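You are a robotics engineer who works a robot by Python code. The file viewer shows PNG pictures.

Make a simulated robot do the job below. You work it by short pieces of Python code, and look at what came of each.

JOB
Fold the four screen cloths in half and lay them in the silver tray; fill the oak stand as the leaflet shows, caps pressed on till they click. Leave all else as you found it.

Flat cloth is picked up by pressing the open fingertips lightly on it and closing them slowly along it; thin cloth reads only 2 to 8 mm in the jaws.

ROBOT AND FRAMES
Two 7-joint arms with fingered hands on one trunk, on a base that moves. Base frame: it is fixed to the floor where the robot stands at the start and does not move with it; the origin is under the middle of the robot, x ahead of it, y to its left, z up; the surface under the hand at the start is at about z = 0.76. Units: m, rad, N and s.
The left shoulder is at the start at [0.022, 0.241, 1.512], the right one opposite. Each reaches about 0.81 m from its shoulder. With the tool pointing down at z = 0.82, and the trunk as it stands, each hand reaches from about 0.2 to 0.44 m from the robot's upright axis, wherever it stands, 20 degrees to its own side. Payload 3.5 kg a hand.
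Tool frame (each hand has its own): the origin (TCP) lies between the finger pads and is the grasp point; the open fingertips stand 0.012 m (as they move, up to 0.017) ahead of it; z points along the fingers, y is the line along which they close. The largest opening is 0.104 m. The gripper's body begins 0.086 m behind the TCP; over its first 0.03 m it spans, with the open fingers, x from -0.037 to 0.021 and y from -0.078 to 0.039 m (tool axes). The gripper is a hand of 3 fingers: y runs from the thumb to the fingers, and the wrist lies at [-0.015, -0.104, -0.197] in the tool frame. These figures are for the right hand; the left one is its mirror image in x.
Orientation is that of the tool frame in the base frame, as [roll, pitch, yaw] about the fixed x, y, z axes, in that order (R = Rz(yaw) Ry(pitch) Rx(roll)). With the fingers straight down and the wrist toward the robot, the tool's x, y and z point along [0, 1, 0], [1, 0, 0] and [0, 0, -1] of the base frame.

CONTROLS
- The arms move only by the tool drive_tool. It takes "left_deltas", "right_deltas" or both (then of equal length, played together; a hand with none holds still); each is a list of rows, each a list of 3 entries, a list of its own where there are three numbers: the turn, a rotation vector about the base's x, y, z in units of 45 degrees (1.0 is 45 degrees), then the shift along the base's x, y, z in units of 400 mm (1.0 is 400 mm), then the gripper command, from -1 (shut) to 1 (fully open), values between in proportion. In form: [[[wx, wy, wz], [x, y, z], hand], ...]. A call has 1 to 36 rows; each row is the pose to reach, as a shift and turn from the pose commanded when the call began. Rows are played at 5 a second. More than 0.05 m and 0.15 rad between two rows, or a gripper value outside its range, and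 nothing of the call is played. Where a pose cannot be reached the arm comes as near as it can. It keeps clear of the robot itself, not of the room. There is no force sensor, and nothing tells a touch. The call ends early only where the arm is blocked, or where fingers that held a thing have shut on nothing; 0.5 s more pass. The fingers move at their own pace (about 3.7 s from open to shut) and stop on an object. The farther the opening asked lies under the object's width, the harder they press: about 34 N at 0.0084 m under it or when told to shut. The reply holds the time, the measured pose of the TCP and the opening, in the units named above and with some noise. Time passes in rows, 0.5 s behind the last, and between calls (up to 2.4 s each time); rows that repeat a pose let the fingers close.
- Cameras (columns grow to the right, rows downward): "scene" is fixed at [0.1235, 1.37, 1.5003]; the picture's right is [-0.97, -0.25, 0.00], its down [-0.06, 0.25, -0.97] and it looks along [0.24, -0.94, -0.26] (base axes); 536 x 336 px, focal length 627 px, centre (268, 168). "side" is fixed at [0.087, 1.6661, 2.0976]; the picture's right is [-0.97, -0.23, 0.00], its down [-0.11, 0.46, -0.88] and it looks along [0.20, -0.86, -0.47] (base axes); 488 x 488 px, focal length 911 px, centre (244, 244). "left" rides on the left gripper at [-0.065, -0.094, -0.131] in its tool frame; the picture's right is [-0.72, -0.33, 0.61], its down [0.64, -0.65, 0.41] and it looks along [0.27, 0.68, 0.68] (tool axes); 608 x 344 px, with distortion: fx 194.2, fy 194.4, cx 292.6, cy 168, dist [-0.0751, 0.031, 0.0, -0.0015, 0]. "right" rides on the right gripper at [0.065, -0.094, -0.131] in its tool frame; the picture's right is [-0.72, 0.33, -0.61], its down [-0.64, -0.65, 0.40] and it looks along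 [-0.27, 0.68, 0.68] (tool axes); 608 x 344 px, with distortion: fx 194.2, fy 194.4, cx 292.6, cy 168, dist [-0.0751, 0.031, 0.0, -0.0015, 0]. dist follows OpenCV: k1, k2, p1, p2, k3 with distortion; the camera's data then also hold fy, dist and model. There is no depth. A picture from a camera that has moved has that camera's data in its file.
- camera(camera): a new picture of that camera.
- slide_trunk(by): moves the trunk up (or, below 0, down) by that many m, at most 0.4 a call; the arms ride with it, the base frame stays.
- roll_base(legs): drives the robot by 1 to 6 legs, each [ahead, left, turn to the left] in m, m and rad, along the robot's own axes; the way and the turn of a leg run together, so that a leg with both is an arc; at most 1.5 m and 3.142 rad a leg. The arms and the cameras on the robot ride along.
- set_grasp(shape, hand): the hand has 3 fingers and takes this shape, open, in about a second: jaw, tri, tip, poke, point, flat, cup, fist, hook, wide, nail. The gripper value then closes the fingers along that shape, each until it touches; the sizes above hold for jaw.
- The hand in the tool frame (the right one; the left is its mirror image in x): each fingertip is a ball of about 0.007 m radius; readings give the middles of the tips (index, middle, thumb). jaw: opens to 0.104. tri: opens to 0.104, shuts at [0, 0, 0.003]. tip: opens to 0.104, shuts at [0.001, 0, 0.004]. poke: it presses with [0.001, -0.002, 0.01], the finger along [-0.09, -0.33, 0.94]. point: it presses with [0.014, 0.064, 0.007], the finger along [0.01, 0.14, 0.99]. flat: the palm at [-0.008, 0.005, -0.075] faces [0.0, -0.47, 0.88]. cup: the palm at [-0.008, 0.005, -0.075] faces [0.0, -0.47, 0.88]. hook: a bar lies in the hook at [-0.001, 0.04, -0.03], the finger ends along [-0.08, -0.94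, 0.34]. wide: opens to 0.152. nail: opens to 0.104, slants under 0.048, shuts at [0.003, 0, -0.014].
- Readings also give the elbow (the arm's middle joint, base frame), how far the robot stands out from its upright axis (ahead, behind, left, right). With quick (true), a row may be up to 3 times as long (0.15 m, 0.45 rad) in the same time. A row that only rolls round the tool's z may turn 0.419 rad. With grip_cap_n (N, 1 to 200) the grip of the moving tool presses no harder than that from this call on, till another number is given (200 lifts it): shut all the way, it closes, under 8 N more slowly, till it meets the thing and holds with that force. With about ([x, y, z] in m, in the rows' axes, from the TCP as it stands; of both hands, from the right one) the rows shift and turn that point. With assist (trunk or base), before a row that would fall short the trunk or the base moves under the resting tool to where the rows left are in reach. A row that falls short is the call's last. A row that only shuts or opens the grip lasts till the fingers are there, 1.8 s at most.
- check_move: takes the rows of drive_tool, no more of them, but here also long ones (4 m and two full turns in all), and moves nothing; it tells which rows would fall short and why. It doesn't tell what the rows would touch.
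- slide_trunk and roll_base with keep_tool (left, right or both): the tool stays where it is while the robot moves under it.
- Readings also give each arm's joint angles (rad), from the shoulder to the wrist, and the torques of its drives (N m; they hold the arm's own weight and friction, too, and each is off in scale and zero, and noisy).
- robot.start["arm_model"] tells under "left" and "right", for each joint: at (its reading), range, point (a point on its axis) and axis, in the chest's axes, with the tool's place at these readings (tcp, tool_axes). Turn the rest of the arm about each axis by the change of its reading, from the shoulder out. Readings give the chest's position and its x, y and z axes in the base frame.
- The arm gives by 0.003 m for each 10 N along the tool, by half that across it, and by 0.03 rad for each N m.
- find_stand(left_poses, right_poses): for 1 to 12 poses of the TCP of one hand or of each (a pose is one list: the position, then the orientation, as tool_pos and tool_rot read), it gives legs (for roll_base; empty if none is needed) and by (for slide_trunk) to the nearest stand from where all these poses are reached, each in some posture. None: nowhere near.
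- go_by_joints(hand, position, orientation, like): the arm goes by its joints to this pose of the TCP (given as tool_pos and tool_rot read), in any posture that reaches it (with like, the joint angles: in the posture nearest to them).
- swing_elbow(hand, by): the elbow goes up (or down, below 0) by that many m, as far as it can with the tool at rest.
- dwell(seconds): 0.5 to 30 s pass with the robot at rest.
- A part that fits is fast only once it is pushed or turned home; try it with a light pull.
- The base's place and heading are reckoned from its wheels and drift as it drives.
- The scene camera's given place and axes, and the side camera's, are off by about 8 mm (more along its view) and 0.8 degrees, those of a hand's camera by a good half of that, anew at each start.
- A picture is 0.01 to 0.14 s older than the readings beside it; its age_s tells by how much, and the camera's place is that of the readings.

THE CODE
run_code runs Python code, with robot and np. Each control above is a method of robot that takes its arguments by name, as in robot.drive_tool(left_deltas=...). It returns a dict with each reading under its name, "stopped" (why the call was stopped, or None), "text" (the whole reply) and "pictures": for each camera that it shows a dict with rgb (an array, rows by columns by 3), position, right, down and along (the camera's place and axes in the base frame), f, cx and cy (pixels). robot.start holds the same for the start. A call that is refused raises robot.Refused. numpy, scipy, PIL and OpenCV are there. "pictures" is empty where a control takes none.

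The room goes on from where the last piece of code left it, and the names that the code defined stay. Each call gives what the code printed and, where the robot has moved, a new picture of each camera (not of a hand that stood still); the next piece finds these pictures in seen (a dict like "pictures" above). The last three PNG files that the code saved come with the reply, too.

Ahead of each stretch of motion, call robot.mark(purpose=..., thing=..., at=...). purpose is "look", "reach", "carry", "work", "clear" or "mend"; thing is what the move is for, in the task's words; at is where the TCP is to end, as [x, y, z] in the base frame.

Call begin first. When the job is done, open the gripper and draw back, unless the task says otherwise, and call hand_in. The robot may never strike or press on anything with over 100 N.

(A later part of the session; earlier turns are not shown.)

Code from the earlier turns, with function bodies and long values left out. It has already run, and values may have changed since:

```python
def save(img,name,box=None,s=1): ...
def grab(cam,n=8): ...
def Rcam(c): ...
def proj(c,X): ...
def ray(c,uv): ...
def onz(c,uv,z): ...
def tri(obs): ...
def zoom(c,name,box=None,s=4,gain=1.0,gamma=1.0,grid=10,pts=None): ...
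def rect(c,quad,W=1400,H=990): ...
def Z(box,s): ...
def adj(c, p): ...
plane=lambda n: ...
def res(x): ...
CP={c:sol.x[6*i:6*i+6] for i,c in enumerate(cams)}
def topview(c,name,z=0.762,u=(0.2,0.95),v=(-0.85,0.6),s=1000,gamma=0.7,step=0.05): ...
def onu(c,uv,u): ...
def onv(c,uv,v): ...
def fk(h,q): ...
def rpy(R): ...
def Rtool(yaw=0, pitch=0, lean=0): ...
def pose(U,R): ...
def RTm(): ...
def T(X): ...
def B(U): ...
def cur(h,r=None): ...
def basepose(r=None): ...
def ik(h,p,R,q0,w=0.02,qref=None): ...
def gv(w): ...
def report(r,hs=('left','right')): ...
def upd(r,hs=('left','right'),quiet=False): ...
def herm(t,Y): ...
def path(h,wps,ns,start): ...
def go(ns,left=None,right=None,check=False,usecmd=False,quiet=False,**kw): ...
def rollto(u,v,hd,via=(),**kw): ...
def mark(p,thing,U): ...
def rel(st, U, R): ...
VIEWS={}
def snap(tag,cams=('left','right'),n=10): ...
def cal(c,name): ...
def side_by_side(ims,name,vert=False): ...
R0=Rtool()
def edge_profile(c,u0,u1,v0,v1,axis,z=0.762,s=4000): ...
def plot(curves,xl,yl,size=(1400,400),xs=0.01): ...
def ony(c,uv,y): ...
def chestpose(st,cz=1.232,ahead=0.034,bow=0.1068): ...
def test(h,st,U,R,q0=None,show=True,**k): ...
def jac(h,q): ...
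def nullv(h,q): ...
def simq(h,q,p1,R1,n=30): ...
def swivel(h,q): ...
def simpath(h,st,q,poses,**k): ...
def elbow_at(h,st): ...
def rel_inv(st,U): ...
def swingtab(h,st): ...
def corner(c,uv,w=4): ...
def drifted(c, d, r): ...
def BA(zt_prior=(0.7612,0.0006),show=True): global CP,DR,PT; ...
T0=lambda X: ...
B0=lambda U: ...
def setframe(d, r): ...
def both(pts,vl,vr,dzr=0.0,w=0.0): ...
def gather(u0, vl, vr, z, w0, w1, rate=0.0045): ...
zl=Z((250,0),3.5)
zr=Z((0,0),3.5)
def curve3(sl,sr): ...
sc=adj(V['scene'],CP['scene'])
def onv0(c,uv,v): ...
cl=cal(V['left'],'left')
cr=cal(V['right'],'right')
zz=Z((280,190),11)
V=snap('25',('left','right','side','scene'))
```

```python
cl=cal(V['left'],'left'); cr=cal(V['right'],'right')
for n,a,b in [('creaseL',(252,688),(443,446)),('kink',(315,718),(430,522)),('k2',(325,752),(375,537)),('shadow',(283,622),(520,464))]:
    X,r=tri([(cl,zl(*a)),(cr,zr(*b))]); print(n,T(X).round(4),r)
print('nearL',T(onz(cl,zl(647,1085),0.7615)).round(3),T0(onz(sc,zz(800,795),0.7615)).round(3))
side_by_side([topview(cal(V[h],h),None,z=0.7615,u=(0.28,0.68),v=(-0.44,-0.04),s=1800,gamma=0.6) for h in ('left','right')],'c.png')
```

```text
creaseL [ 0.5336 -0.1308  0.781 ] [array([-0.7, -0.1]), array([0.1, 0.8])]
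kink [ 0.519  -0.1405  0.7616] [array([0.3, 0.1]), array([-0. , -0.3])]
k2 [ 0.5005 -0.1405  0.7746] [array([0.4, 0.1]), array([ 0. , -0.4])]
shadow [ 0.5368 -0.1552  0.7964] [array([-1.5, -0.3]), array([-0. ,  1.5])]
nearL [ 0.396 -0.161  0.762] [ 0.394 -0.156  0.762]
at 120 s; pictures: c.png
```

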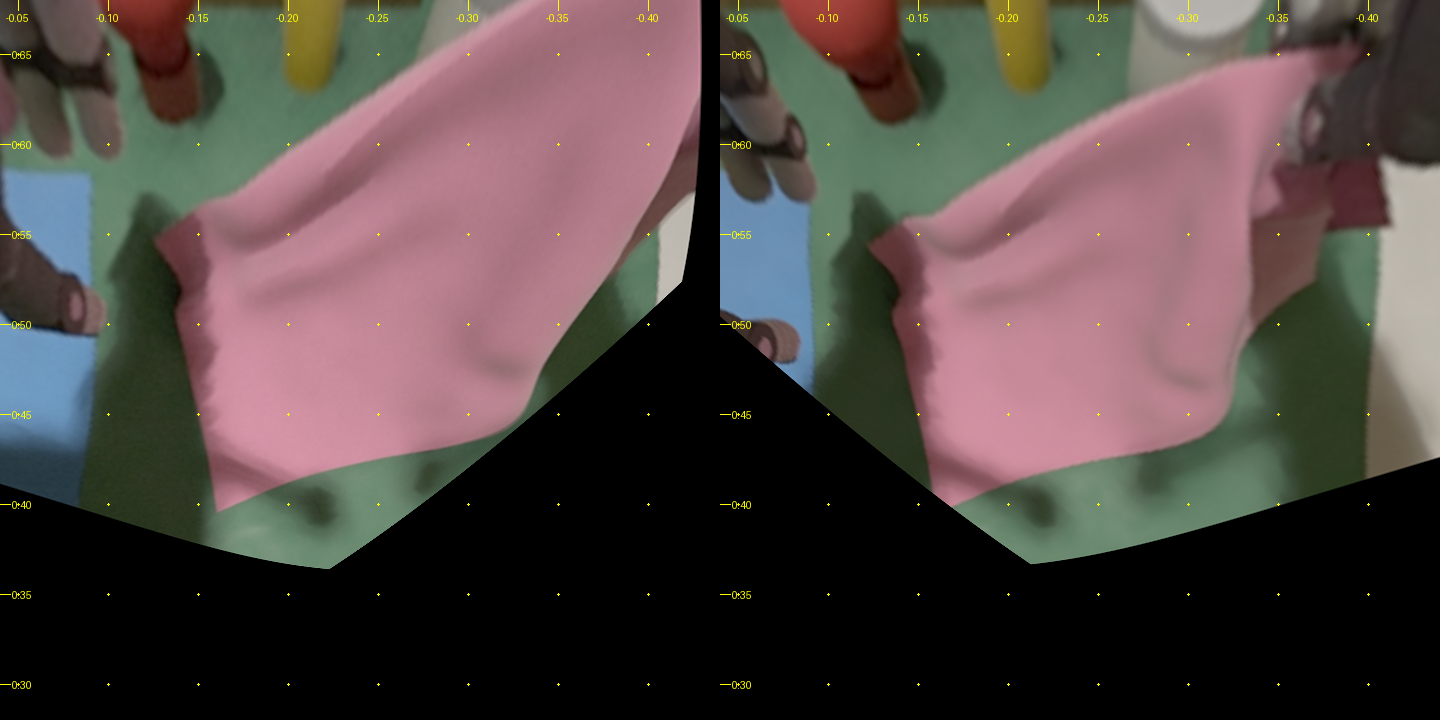

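```python
mark('mend','pink screen cloth',[0.516,-0.168,0.770])
r=go([11,4],left=[([0.496,-0.170,0.815],R0,0.104),([0.496,-0.172,0.770],R0,0.104)])
V=snap('26')
zoom(V['left'],'a.png',(200,60,500,344),4,gamma=0.6,grid=20)
r=go([10],left=[([0.517,-0.168,0.770],R0,0.062)],usecmd=r['stopped'] is None)
V=snap('27',('left','right','side','scene'))
zoom(V['right'],'b.png',(0,0,340,344),3.5,gamma=0.6,grid=20)
zoom(V['scene'],'c.png',(280,190,390,280),11,gamma=0.6)
```

```text
t 123.7 stopped None base [ -0.029   0.022 -19.907] chest z 1.2334 out [0.67, 0.24, 0.3, 0.37]
  left [ 0.4962 -0.1724  0.7712] z-axis [ 0.004  0.007 -1.   ] y-axis [1.    0.004 0.004] w 0.1011 elbow [0.32  0.097 1.058] q [ 1.05 -0.07 -1.49  0.92  0.31 -1.25  1.6 ] 
     tips [[-0.0065, 0.0567, 0.0027], [0.0111, 0.059, 0.004], [0.0003, -0.0599, 0.0008]] tau [15.02, -1.49, 4.07, 2.83, -0.48, 0.15, 0.02]
t 126.6 stopped None base [ -0.029   0.022 -19.907] chest z 1.2334 out [0.67, 0.24, 0.3, 0.37]
  left [ 0.5165 -0.1686  0.7714] z-axis [ 0.004  0.005 -1.   ] y-axis [1.    0.004 0.004] w 0.0648 elbow [0.322 0.093 1.063] q [ 1.07 -0.08 -1.47  0.84  0.33 -1.19  1.55] 
     tips [[-0.0057, 0.0384, 0.0036], [0.011, 0.0381, 0.0039], [-0.0001, -0.0439, 0.0041]] tau [15.75, -1.05, 3.98, 2.05, -0.58, -0.02, -0.03]
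at 127 s; pictures: scene, left, side, a.png, b.png, c.png
```

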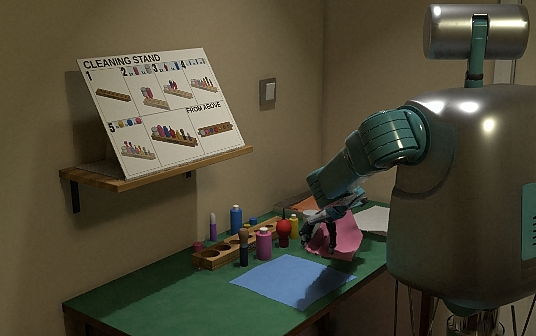

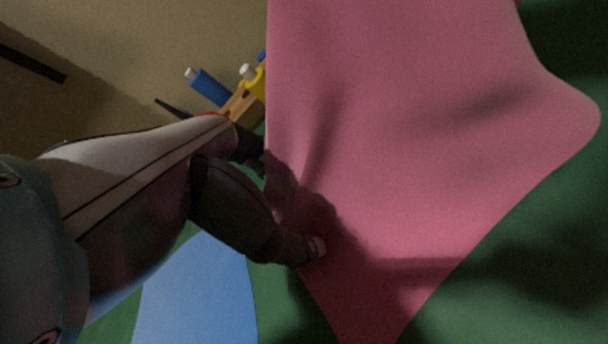

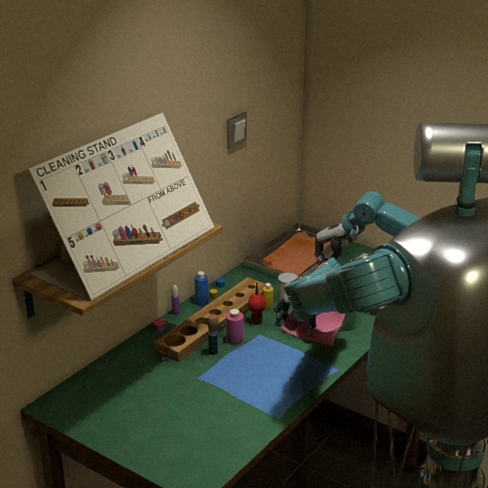

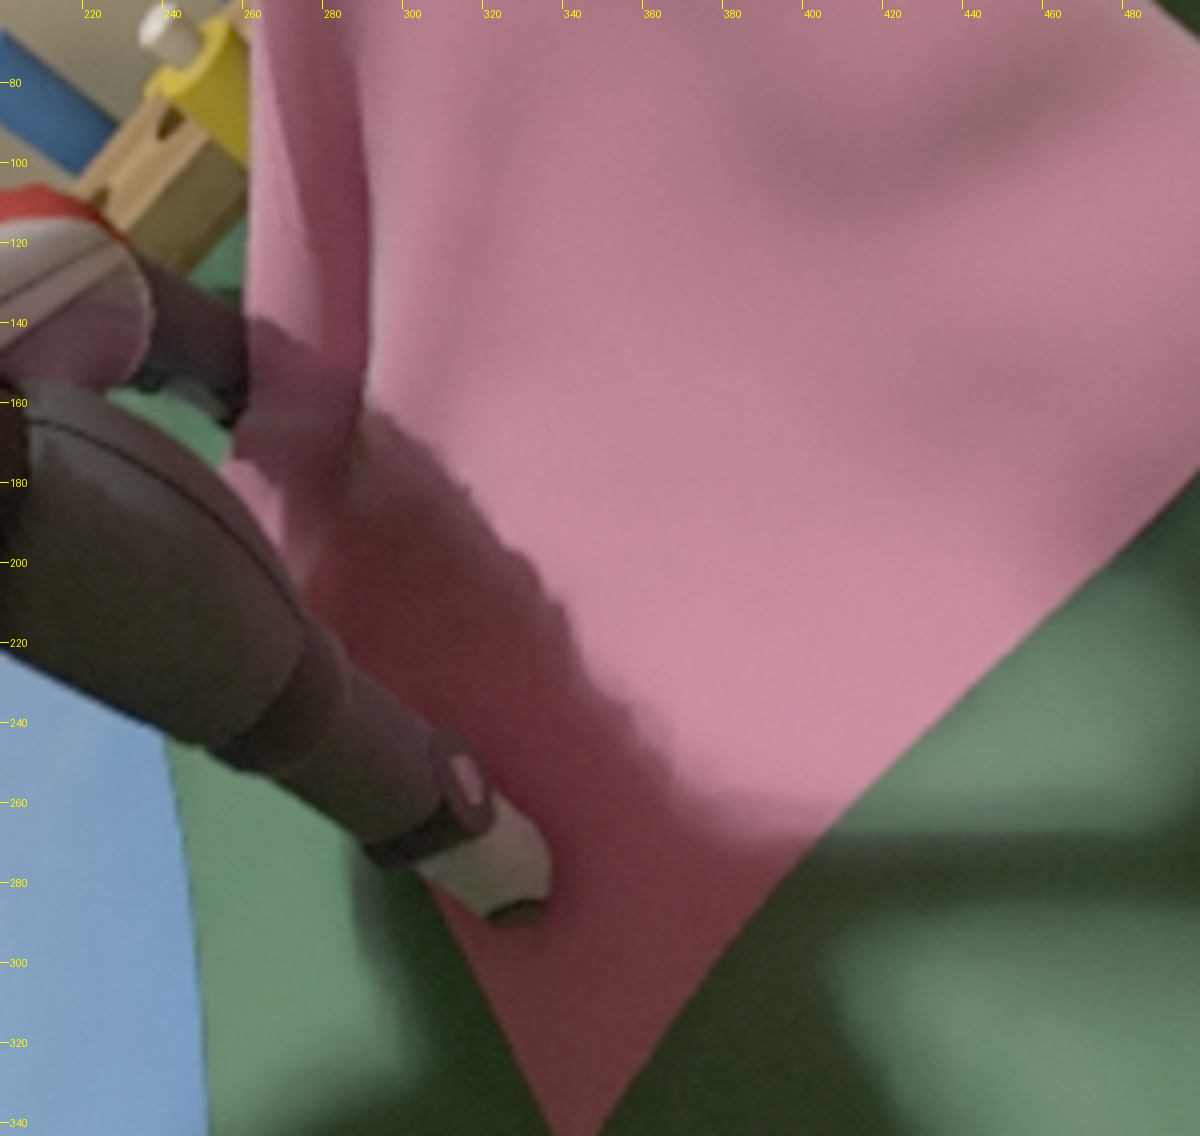

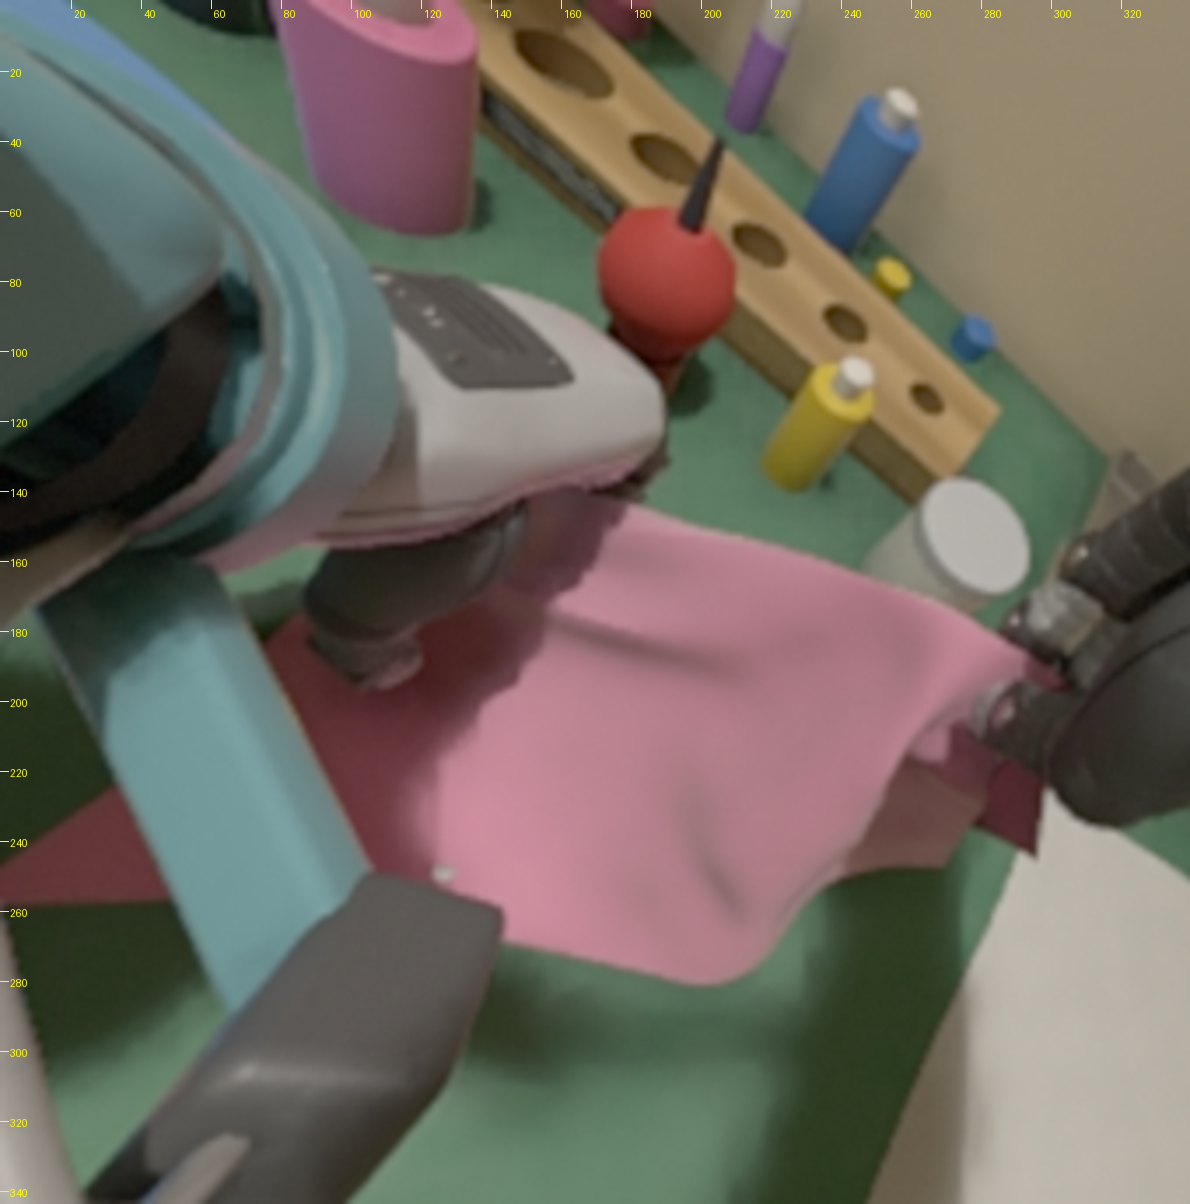

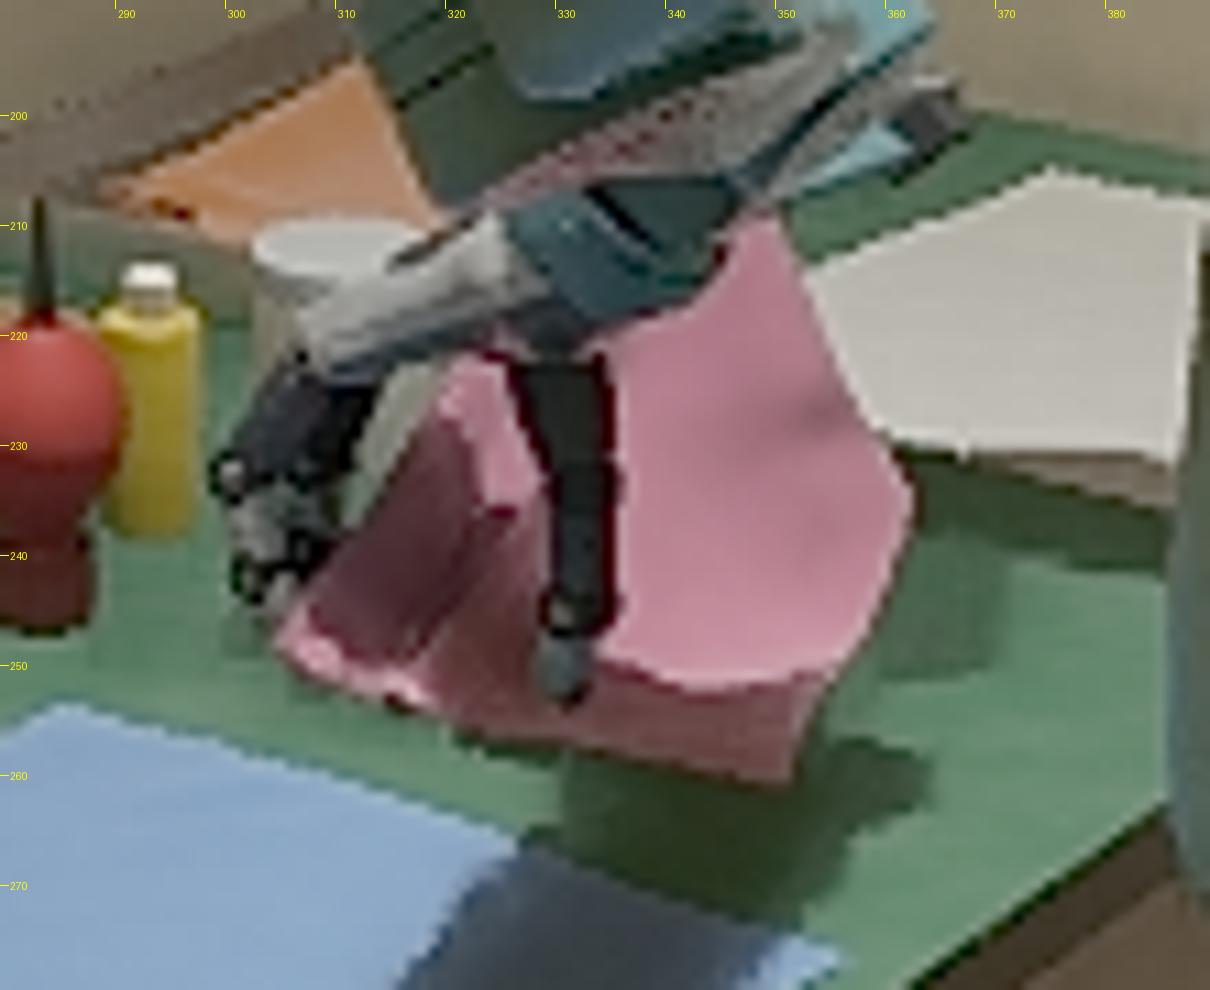

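```python
side_by_side([topview(cal(VIEWS[t]['left'],'left'),None,z=0.7615,u=(0.36,0.60),v=(-0.30,-0.09),s=3300,gamma=0.5) for t in ('26','27')],'a.png')
zoom(V['left'],'b.png',(220,100,420,344),5,gamma=0.6,gain=1.6,grid=20)
zoom(V['side'],'c.png',(265,290,355,355),13,gamma=0.6)
```

```text
at 127 s; pictures: a.png, b.png, c.png
```

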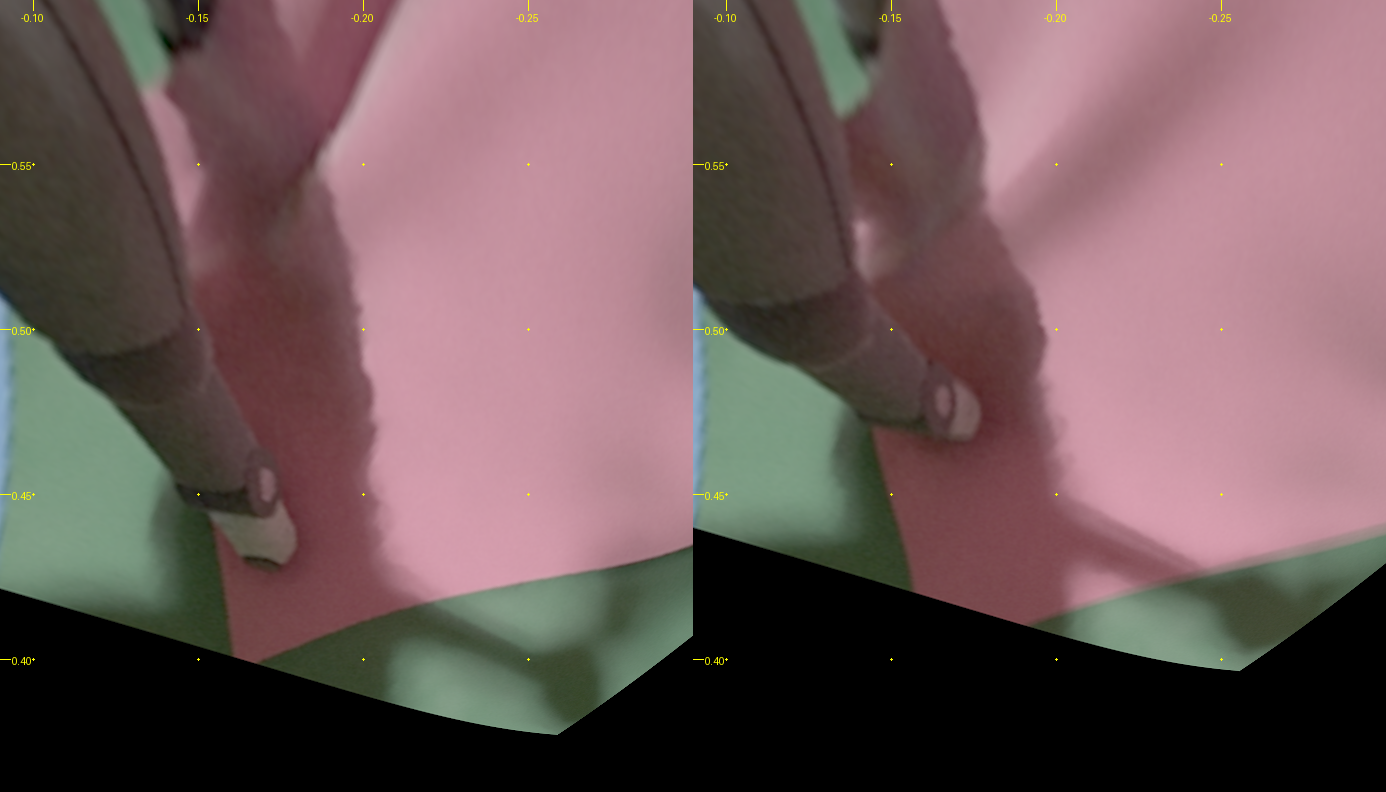

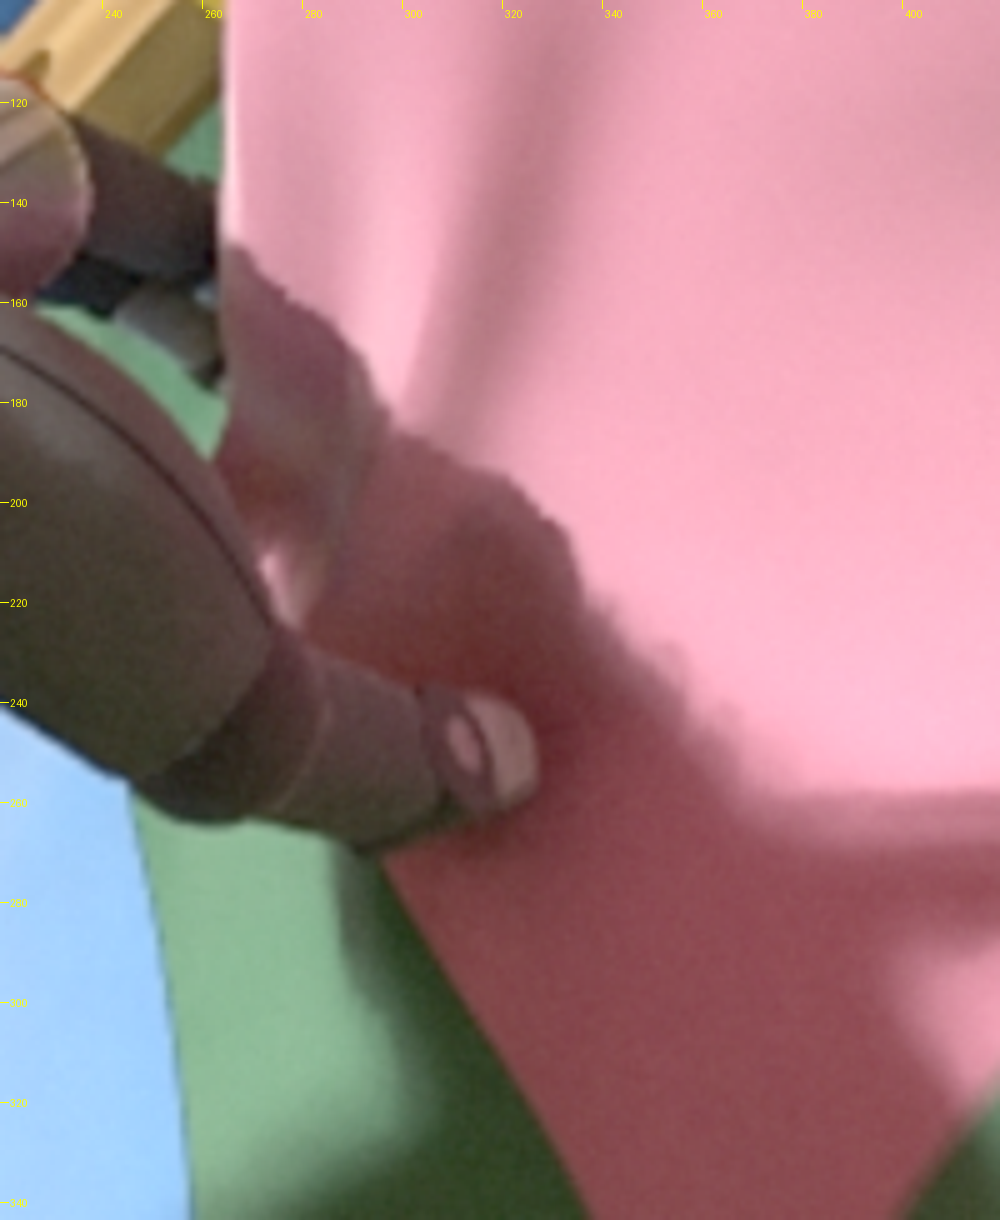

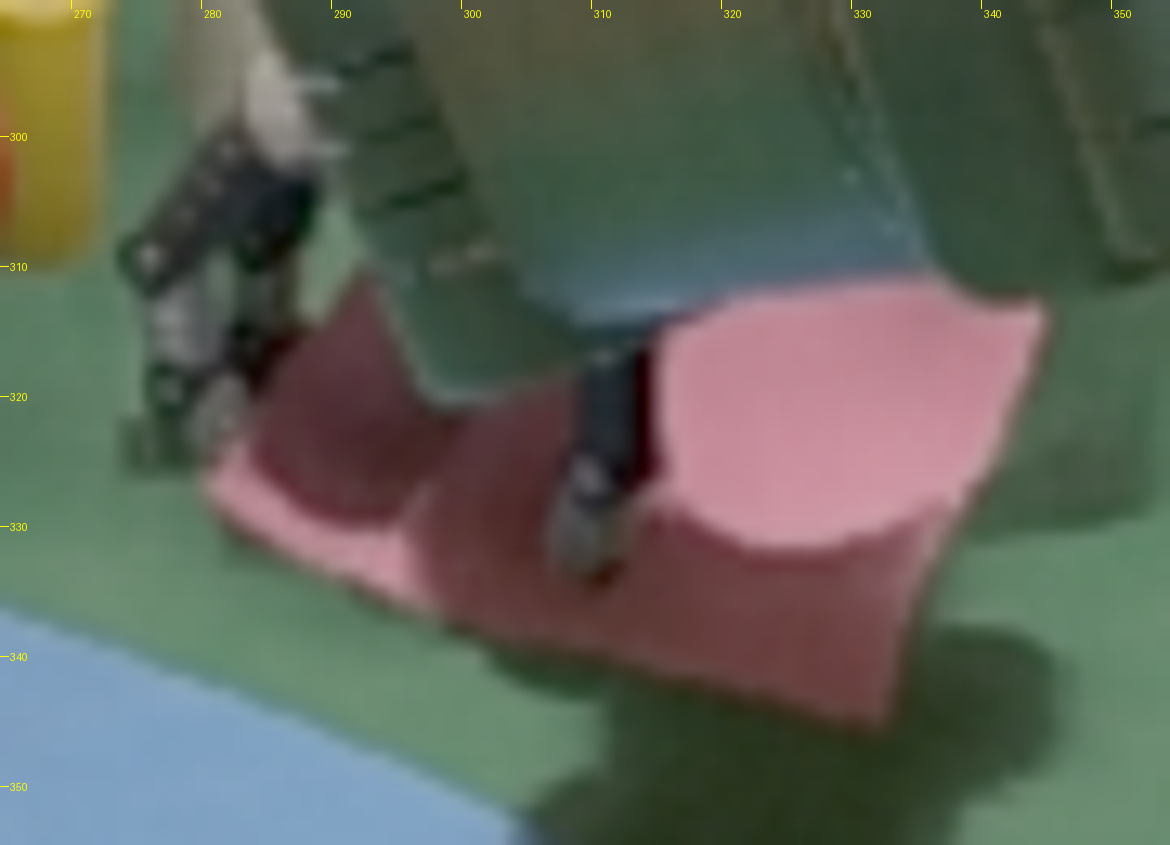

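```python
r=go([3,5,5],left=[([0.518,-0.160,0.80],R0,0.066),([0.48,-0.10,0.86],R0,0.06),([0.46,-0.07,0.87],R0,0.05)],
    right=[([0.512,-0.305,0.897],R0,0.0),([0.50,-0.285,0.945],R0,0.0),([0.485,-0.27,0.99],Rtool(0,5),0.0)])
V=snap('28',('left','right','side','scene'))
zoom(V['left'],'a.png',(250,0,608,344),3.5,gamma=0.6,grid=20)
zoom(V['right'],'b.png',(0,0,340,344),3.5,gamma=0.6,grid=20)
zoom(V['scene'],'c.png',(280,160,390,280),10,gamma=0.6)
```

```text
t 130.2 stopped None base [ -0.029   0.022 -19.907] chest z 1.2329 out [0.63, 0.24, 0.38, 0.37]
  left [ 0.461  -0.0697  0.8688] z-axis [-0.006 -0.002 -1.   ] y-axis [ 1.     0.004 -0.006] w 0.0493 elbow [0.371 0.224 1.078] q [ 1.11  0.38 -1.44  1.78  0.4  -1.66  1.68] 
     tips [[-0.0056, 0.0321, 0.0041], [0.0109, 0.0325, 0.0039], [0.0001, -0.0334, 0.0027]] tau [14.75, -0.01, 6.39, 2.94, -0.68, -0.05, -0.02]
  right [ 0.4852 -0.2703  0.9891] z-axis [ 0.083 -0.003 -0.997] y-axis [ 0.996 -0.007  0.083] w 0.0025 elbow [ 0.135 -0.358  1.034] q [ 0.87  0.25 -0.56  1.7   0.43 -1.5   0.32] 
     tips [[0.0072, 0.0128, 0.0039], [-0.0096, 0.0023, 0.0012], [0.0037, 0.0, -0.0014]] tau [14.57, -0.8, 3.81, 4.45, -0.15, 0.59, 0.12]
at 131 s; pictures: scene, right, left, side, a.png, b.png, c.png
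```

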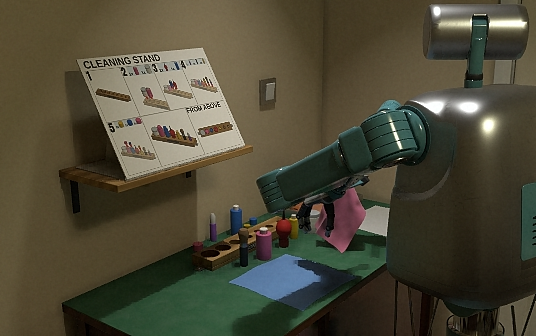

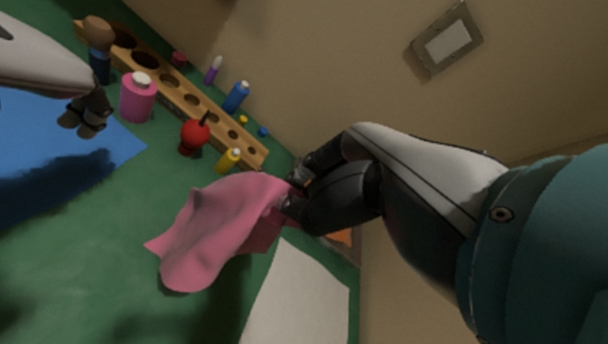

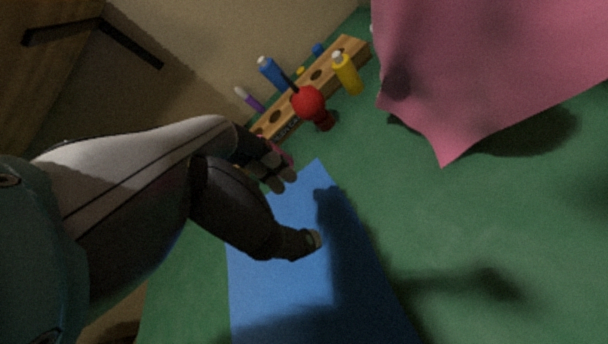

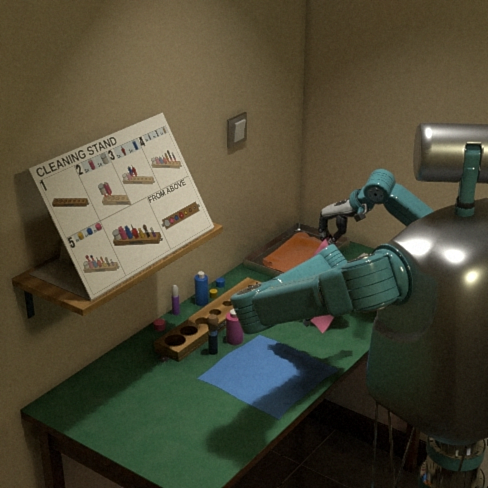

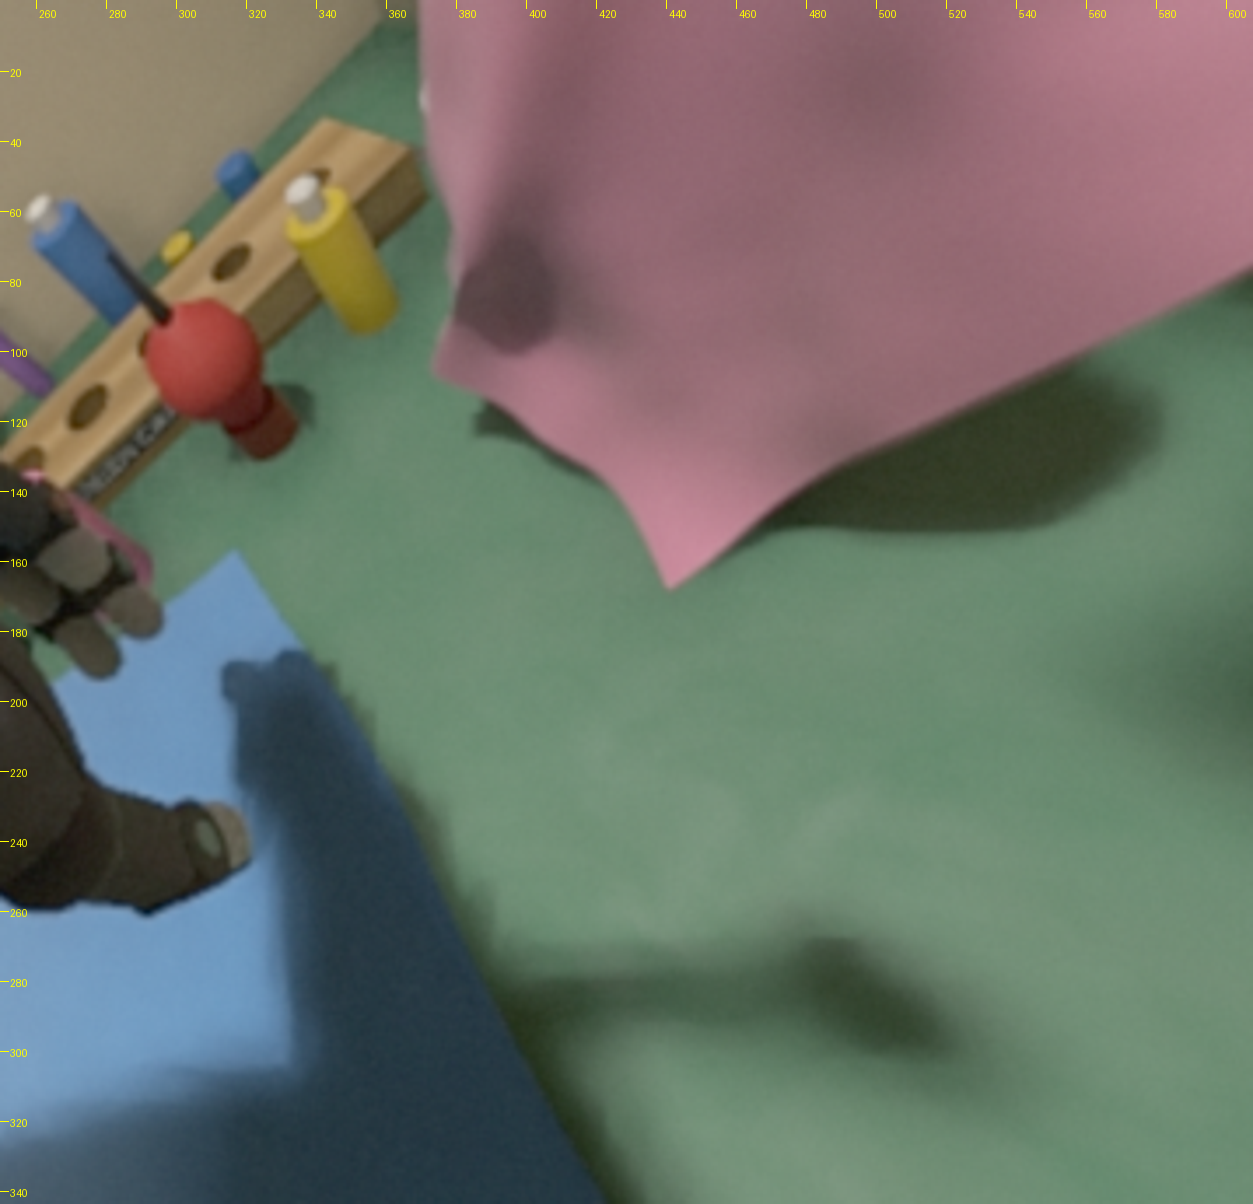

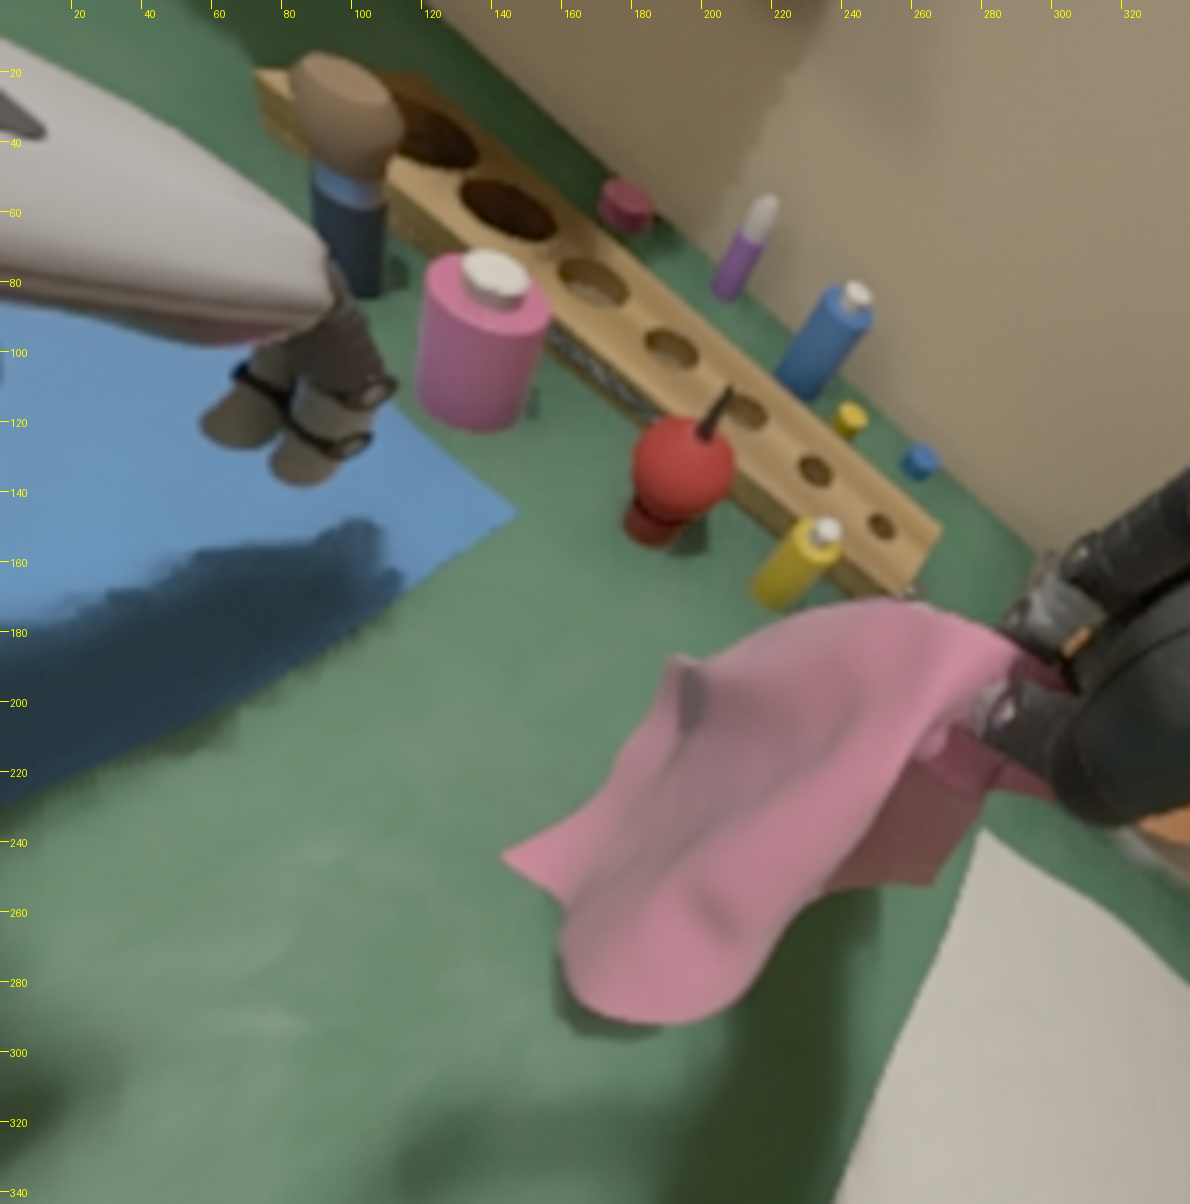

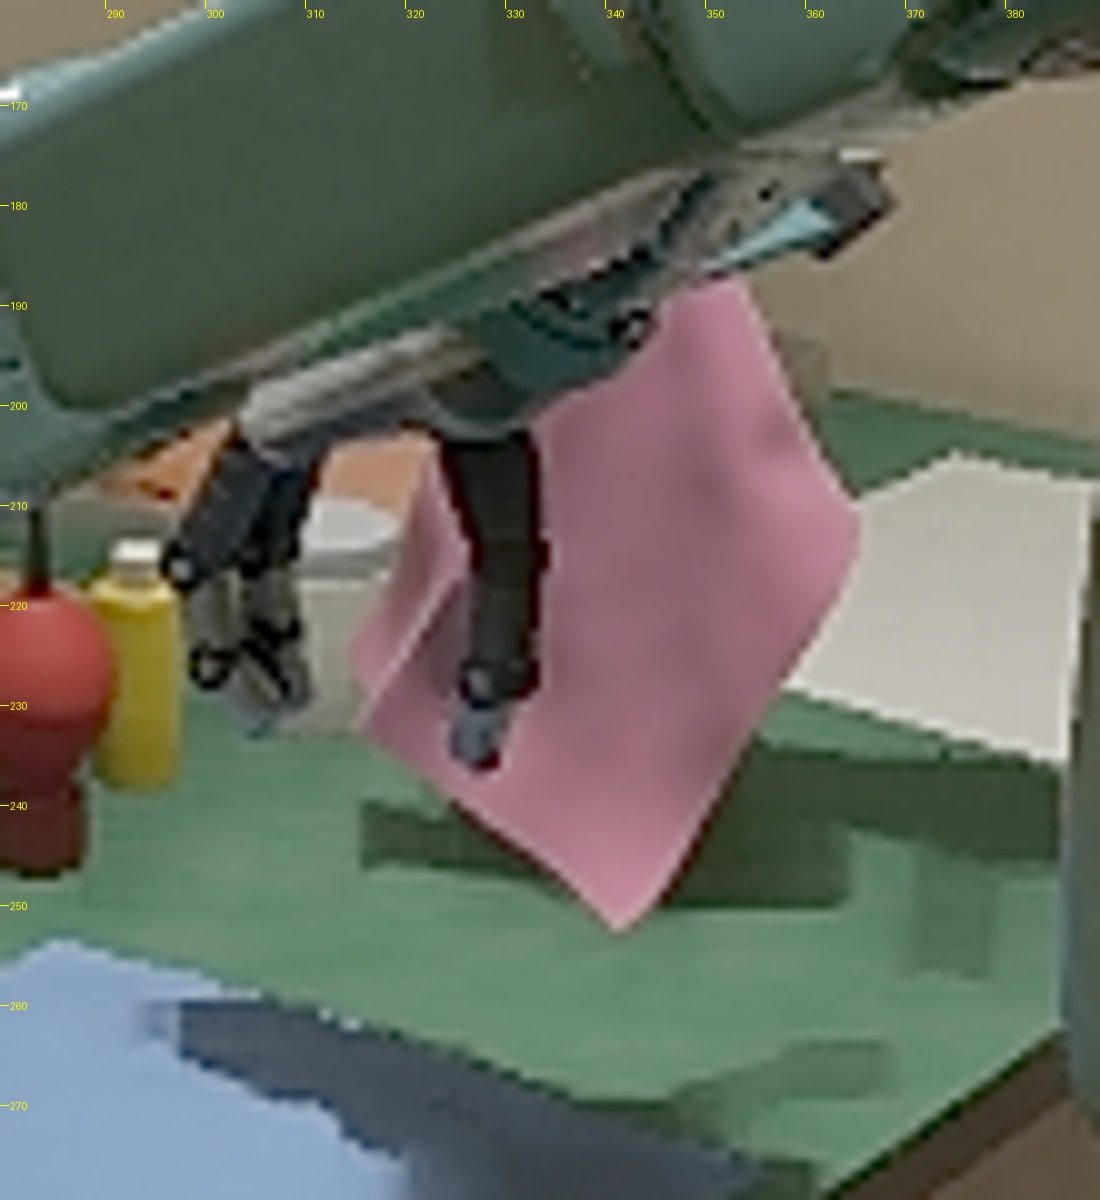

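```python
cl=cal(V['left'],'left'); cr=cal(V['right'],'right')
P={}
for n,a,b,s_ in [('creaseL',(433,372),(675,657),(355,722)),('kink',(612,482),(600,795),(565,895)),('nearL',(669,590),(500,857),(618,935)),('c2',(458,300),(697,665),(372,697))]:
    X,r=tri([(cl,zl(*a)),(cr,zr(*b))]); P[n]=T(X); print(n,T(X).round(4),r, ((proj(sc,B0(T(X)))[0]+0.5-[280,160])*10).round(0),s_)
print(np.linalg.norm(P['creaseL']-P['kink']),np.linalg.norm(P['nearL']-P['kink']))
zoom(V['right'],'a.png',(130,160,320,310),7,gamma=0.6)
zoom(V['left'],'b.png',(350,0,520,180),6.5,gamma=0.6)
zoom(V['side'],'c.png',(290,225,370,340),10,gamma=0.6)
```

```text
creaseL [ 0.5494 -0.1947  0.8   ] [array([ 0.8, -0. ]), array([-0.1, -0.6])] [351. 741.] (355, 722)
kink [ 0.4912 -0.2105  0.765 ] [array([0., 0.]), array([ 0., -0.])] [539. 876.] (565, 895)
nearL [ 0.4521 -0.196   0.7618] [array([0.3, 0.1]), array([ 0.1, -0.2])] [625. 931.] (618, 935)
c2 [ 0.5329 -0.2053  0.8353] [array([ 0.4, -0. ]), array([-0. , -0.3])] [418. 635.] (372, 697)
0.06977337837796721 0.041736716015748784
at 131 s; pictures: a.png, b.png, c.png
```

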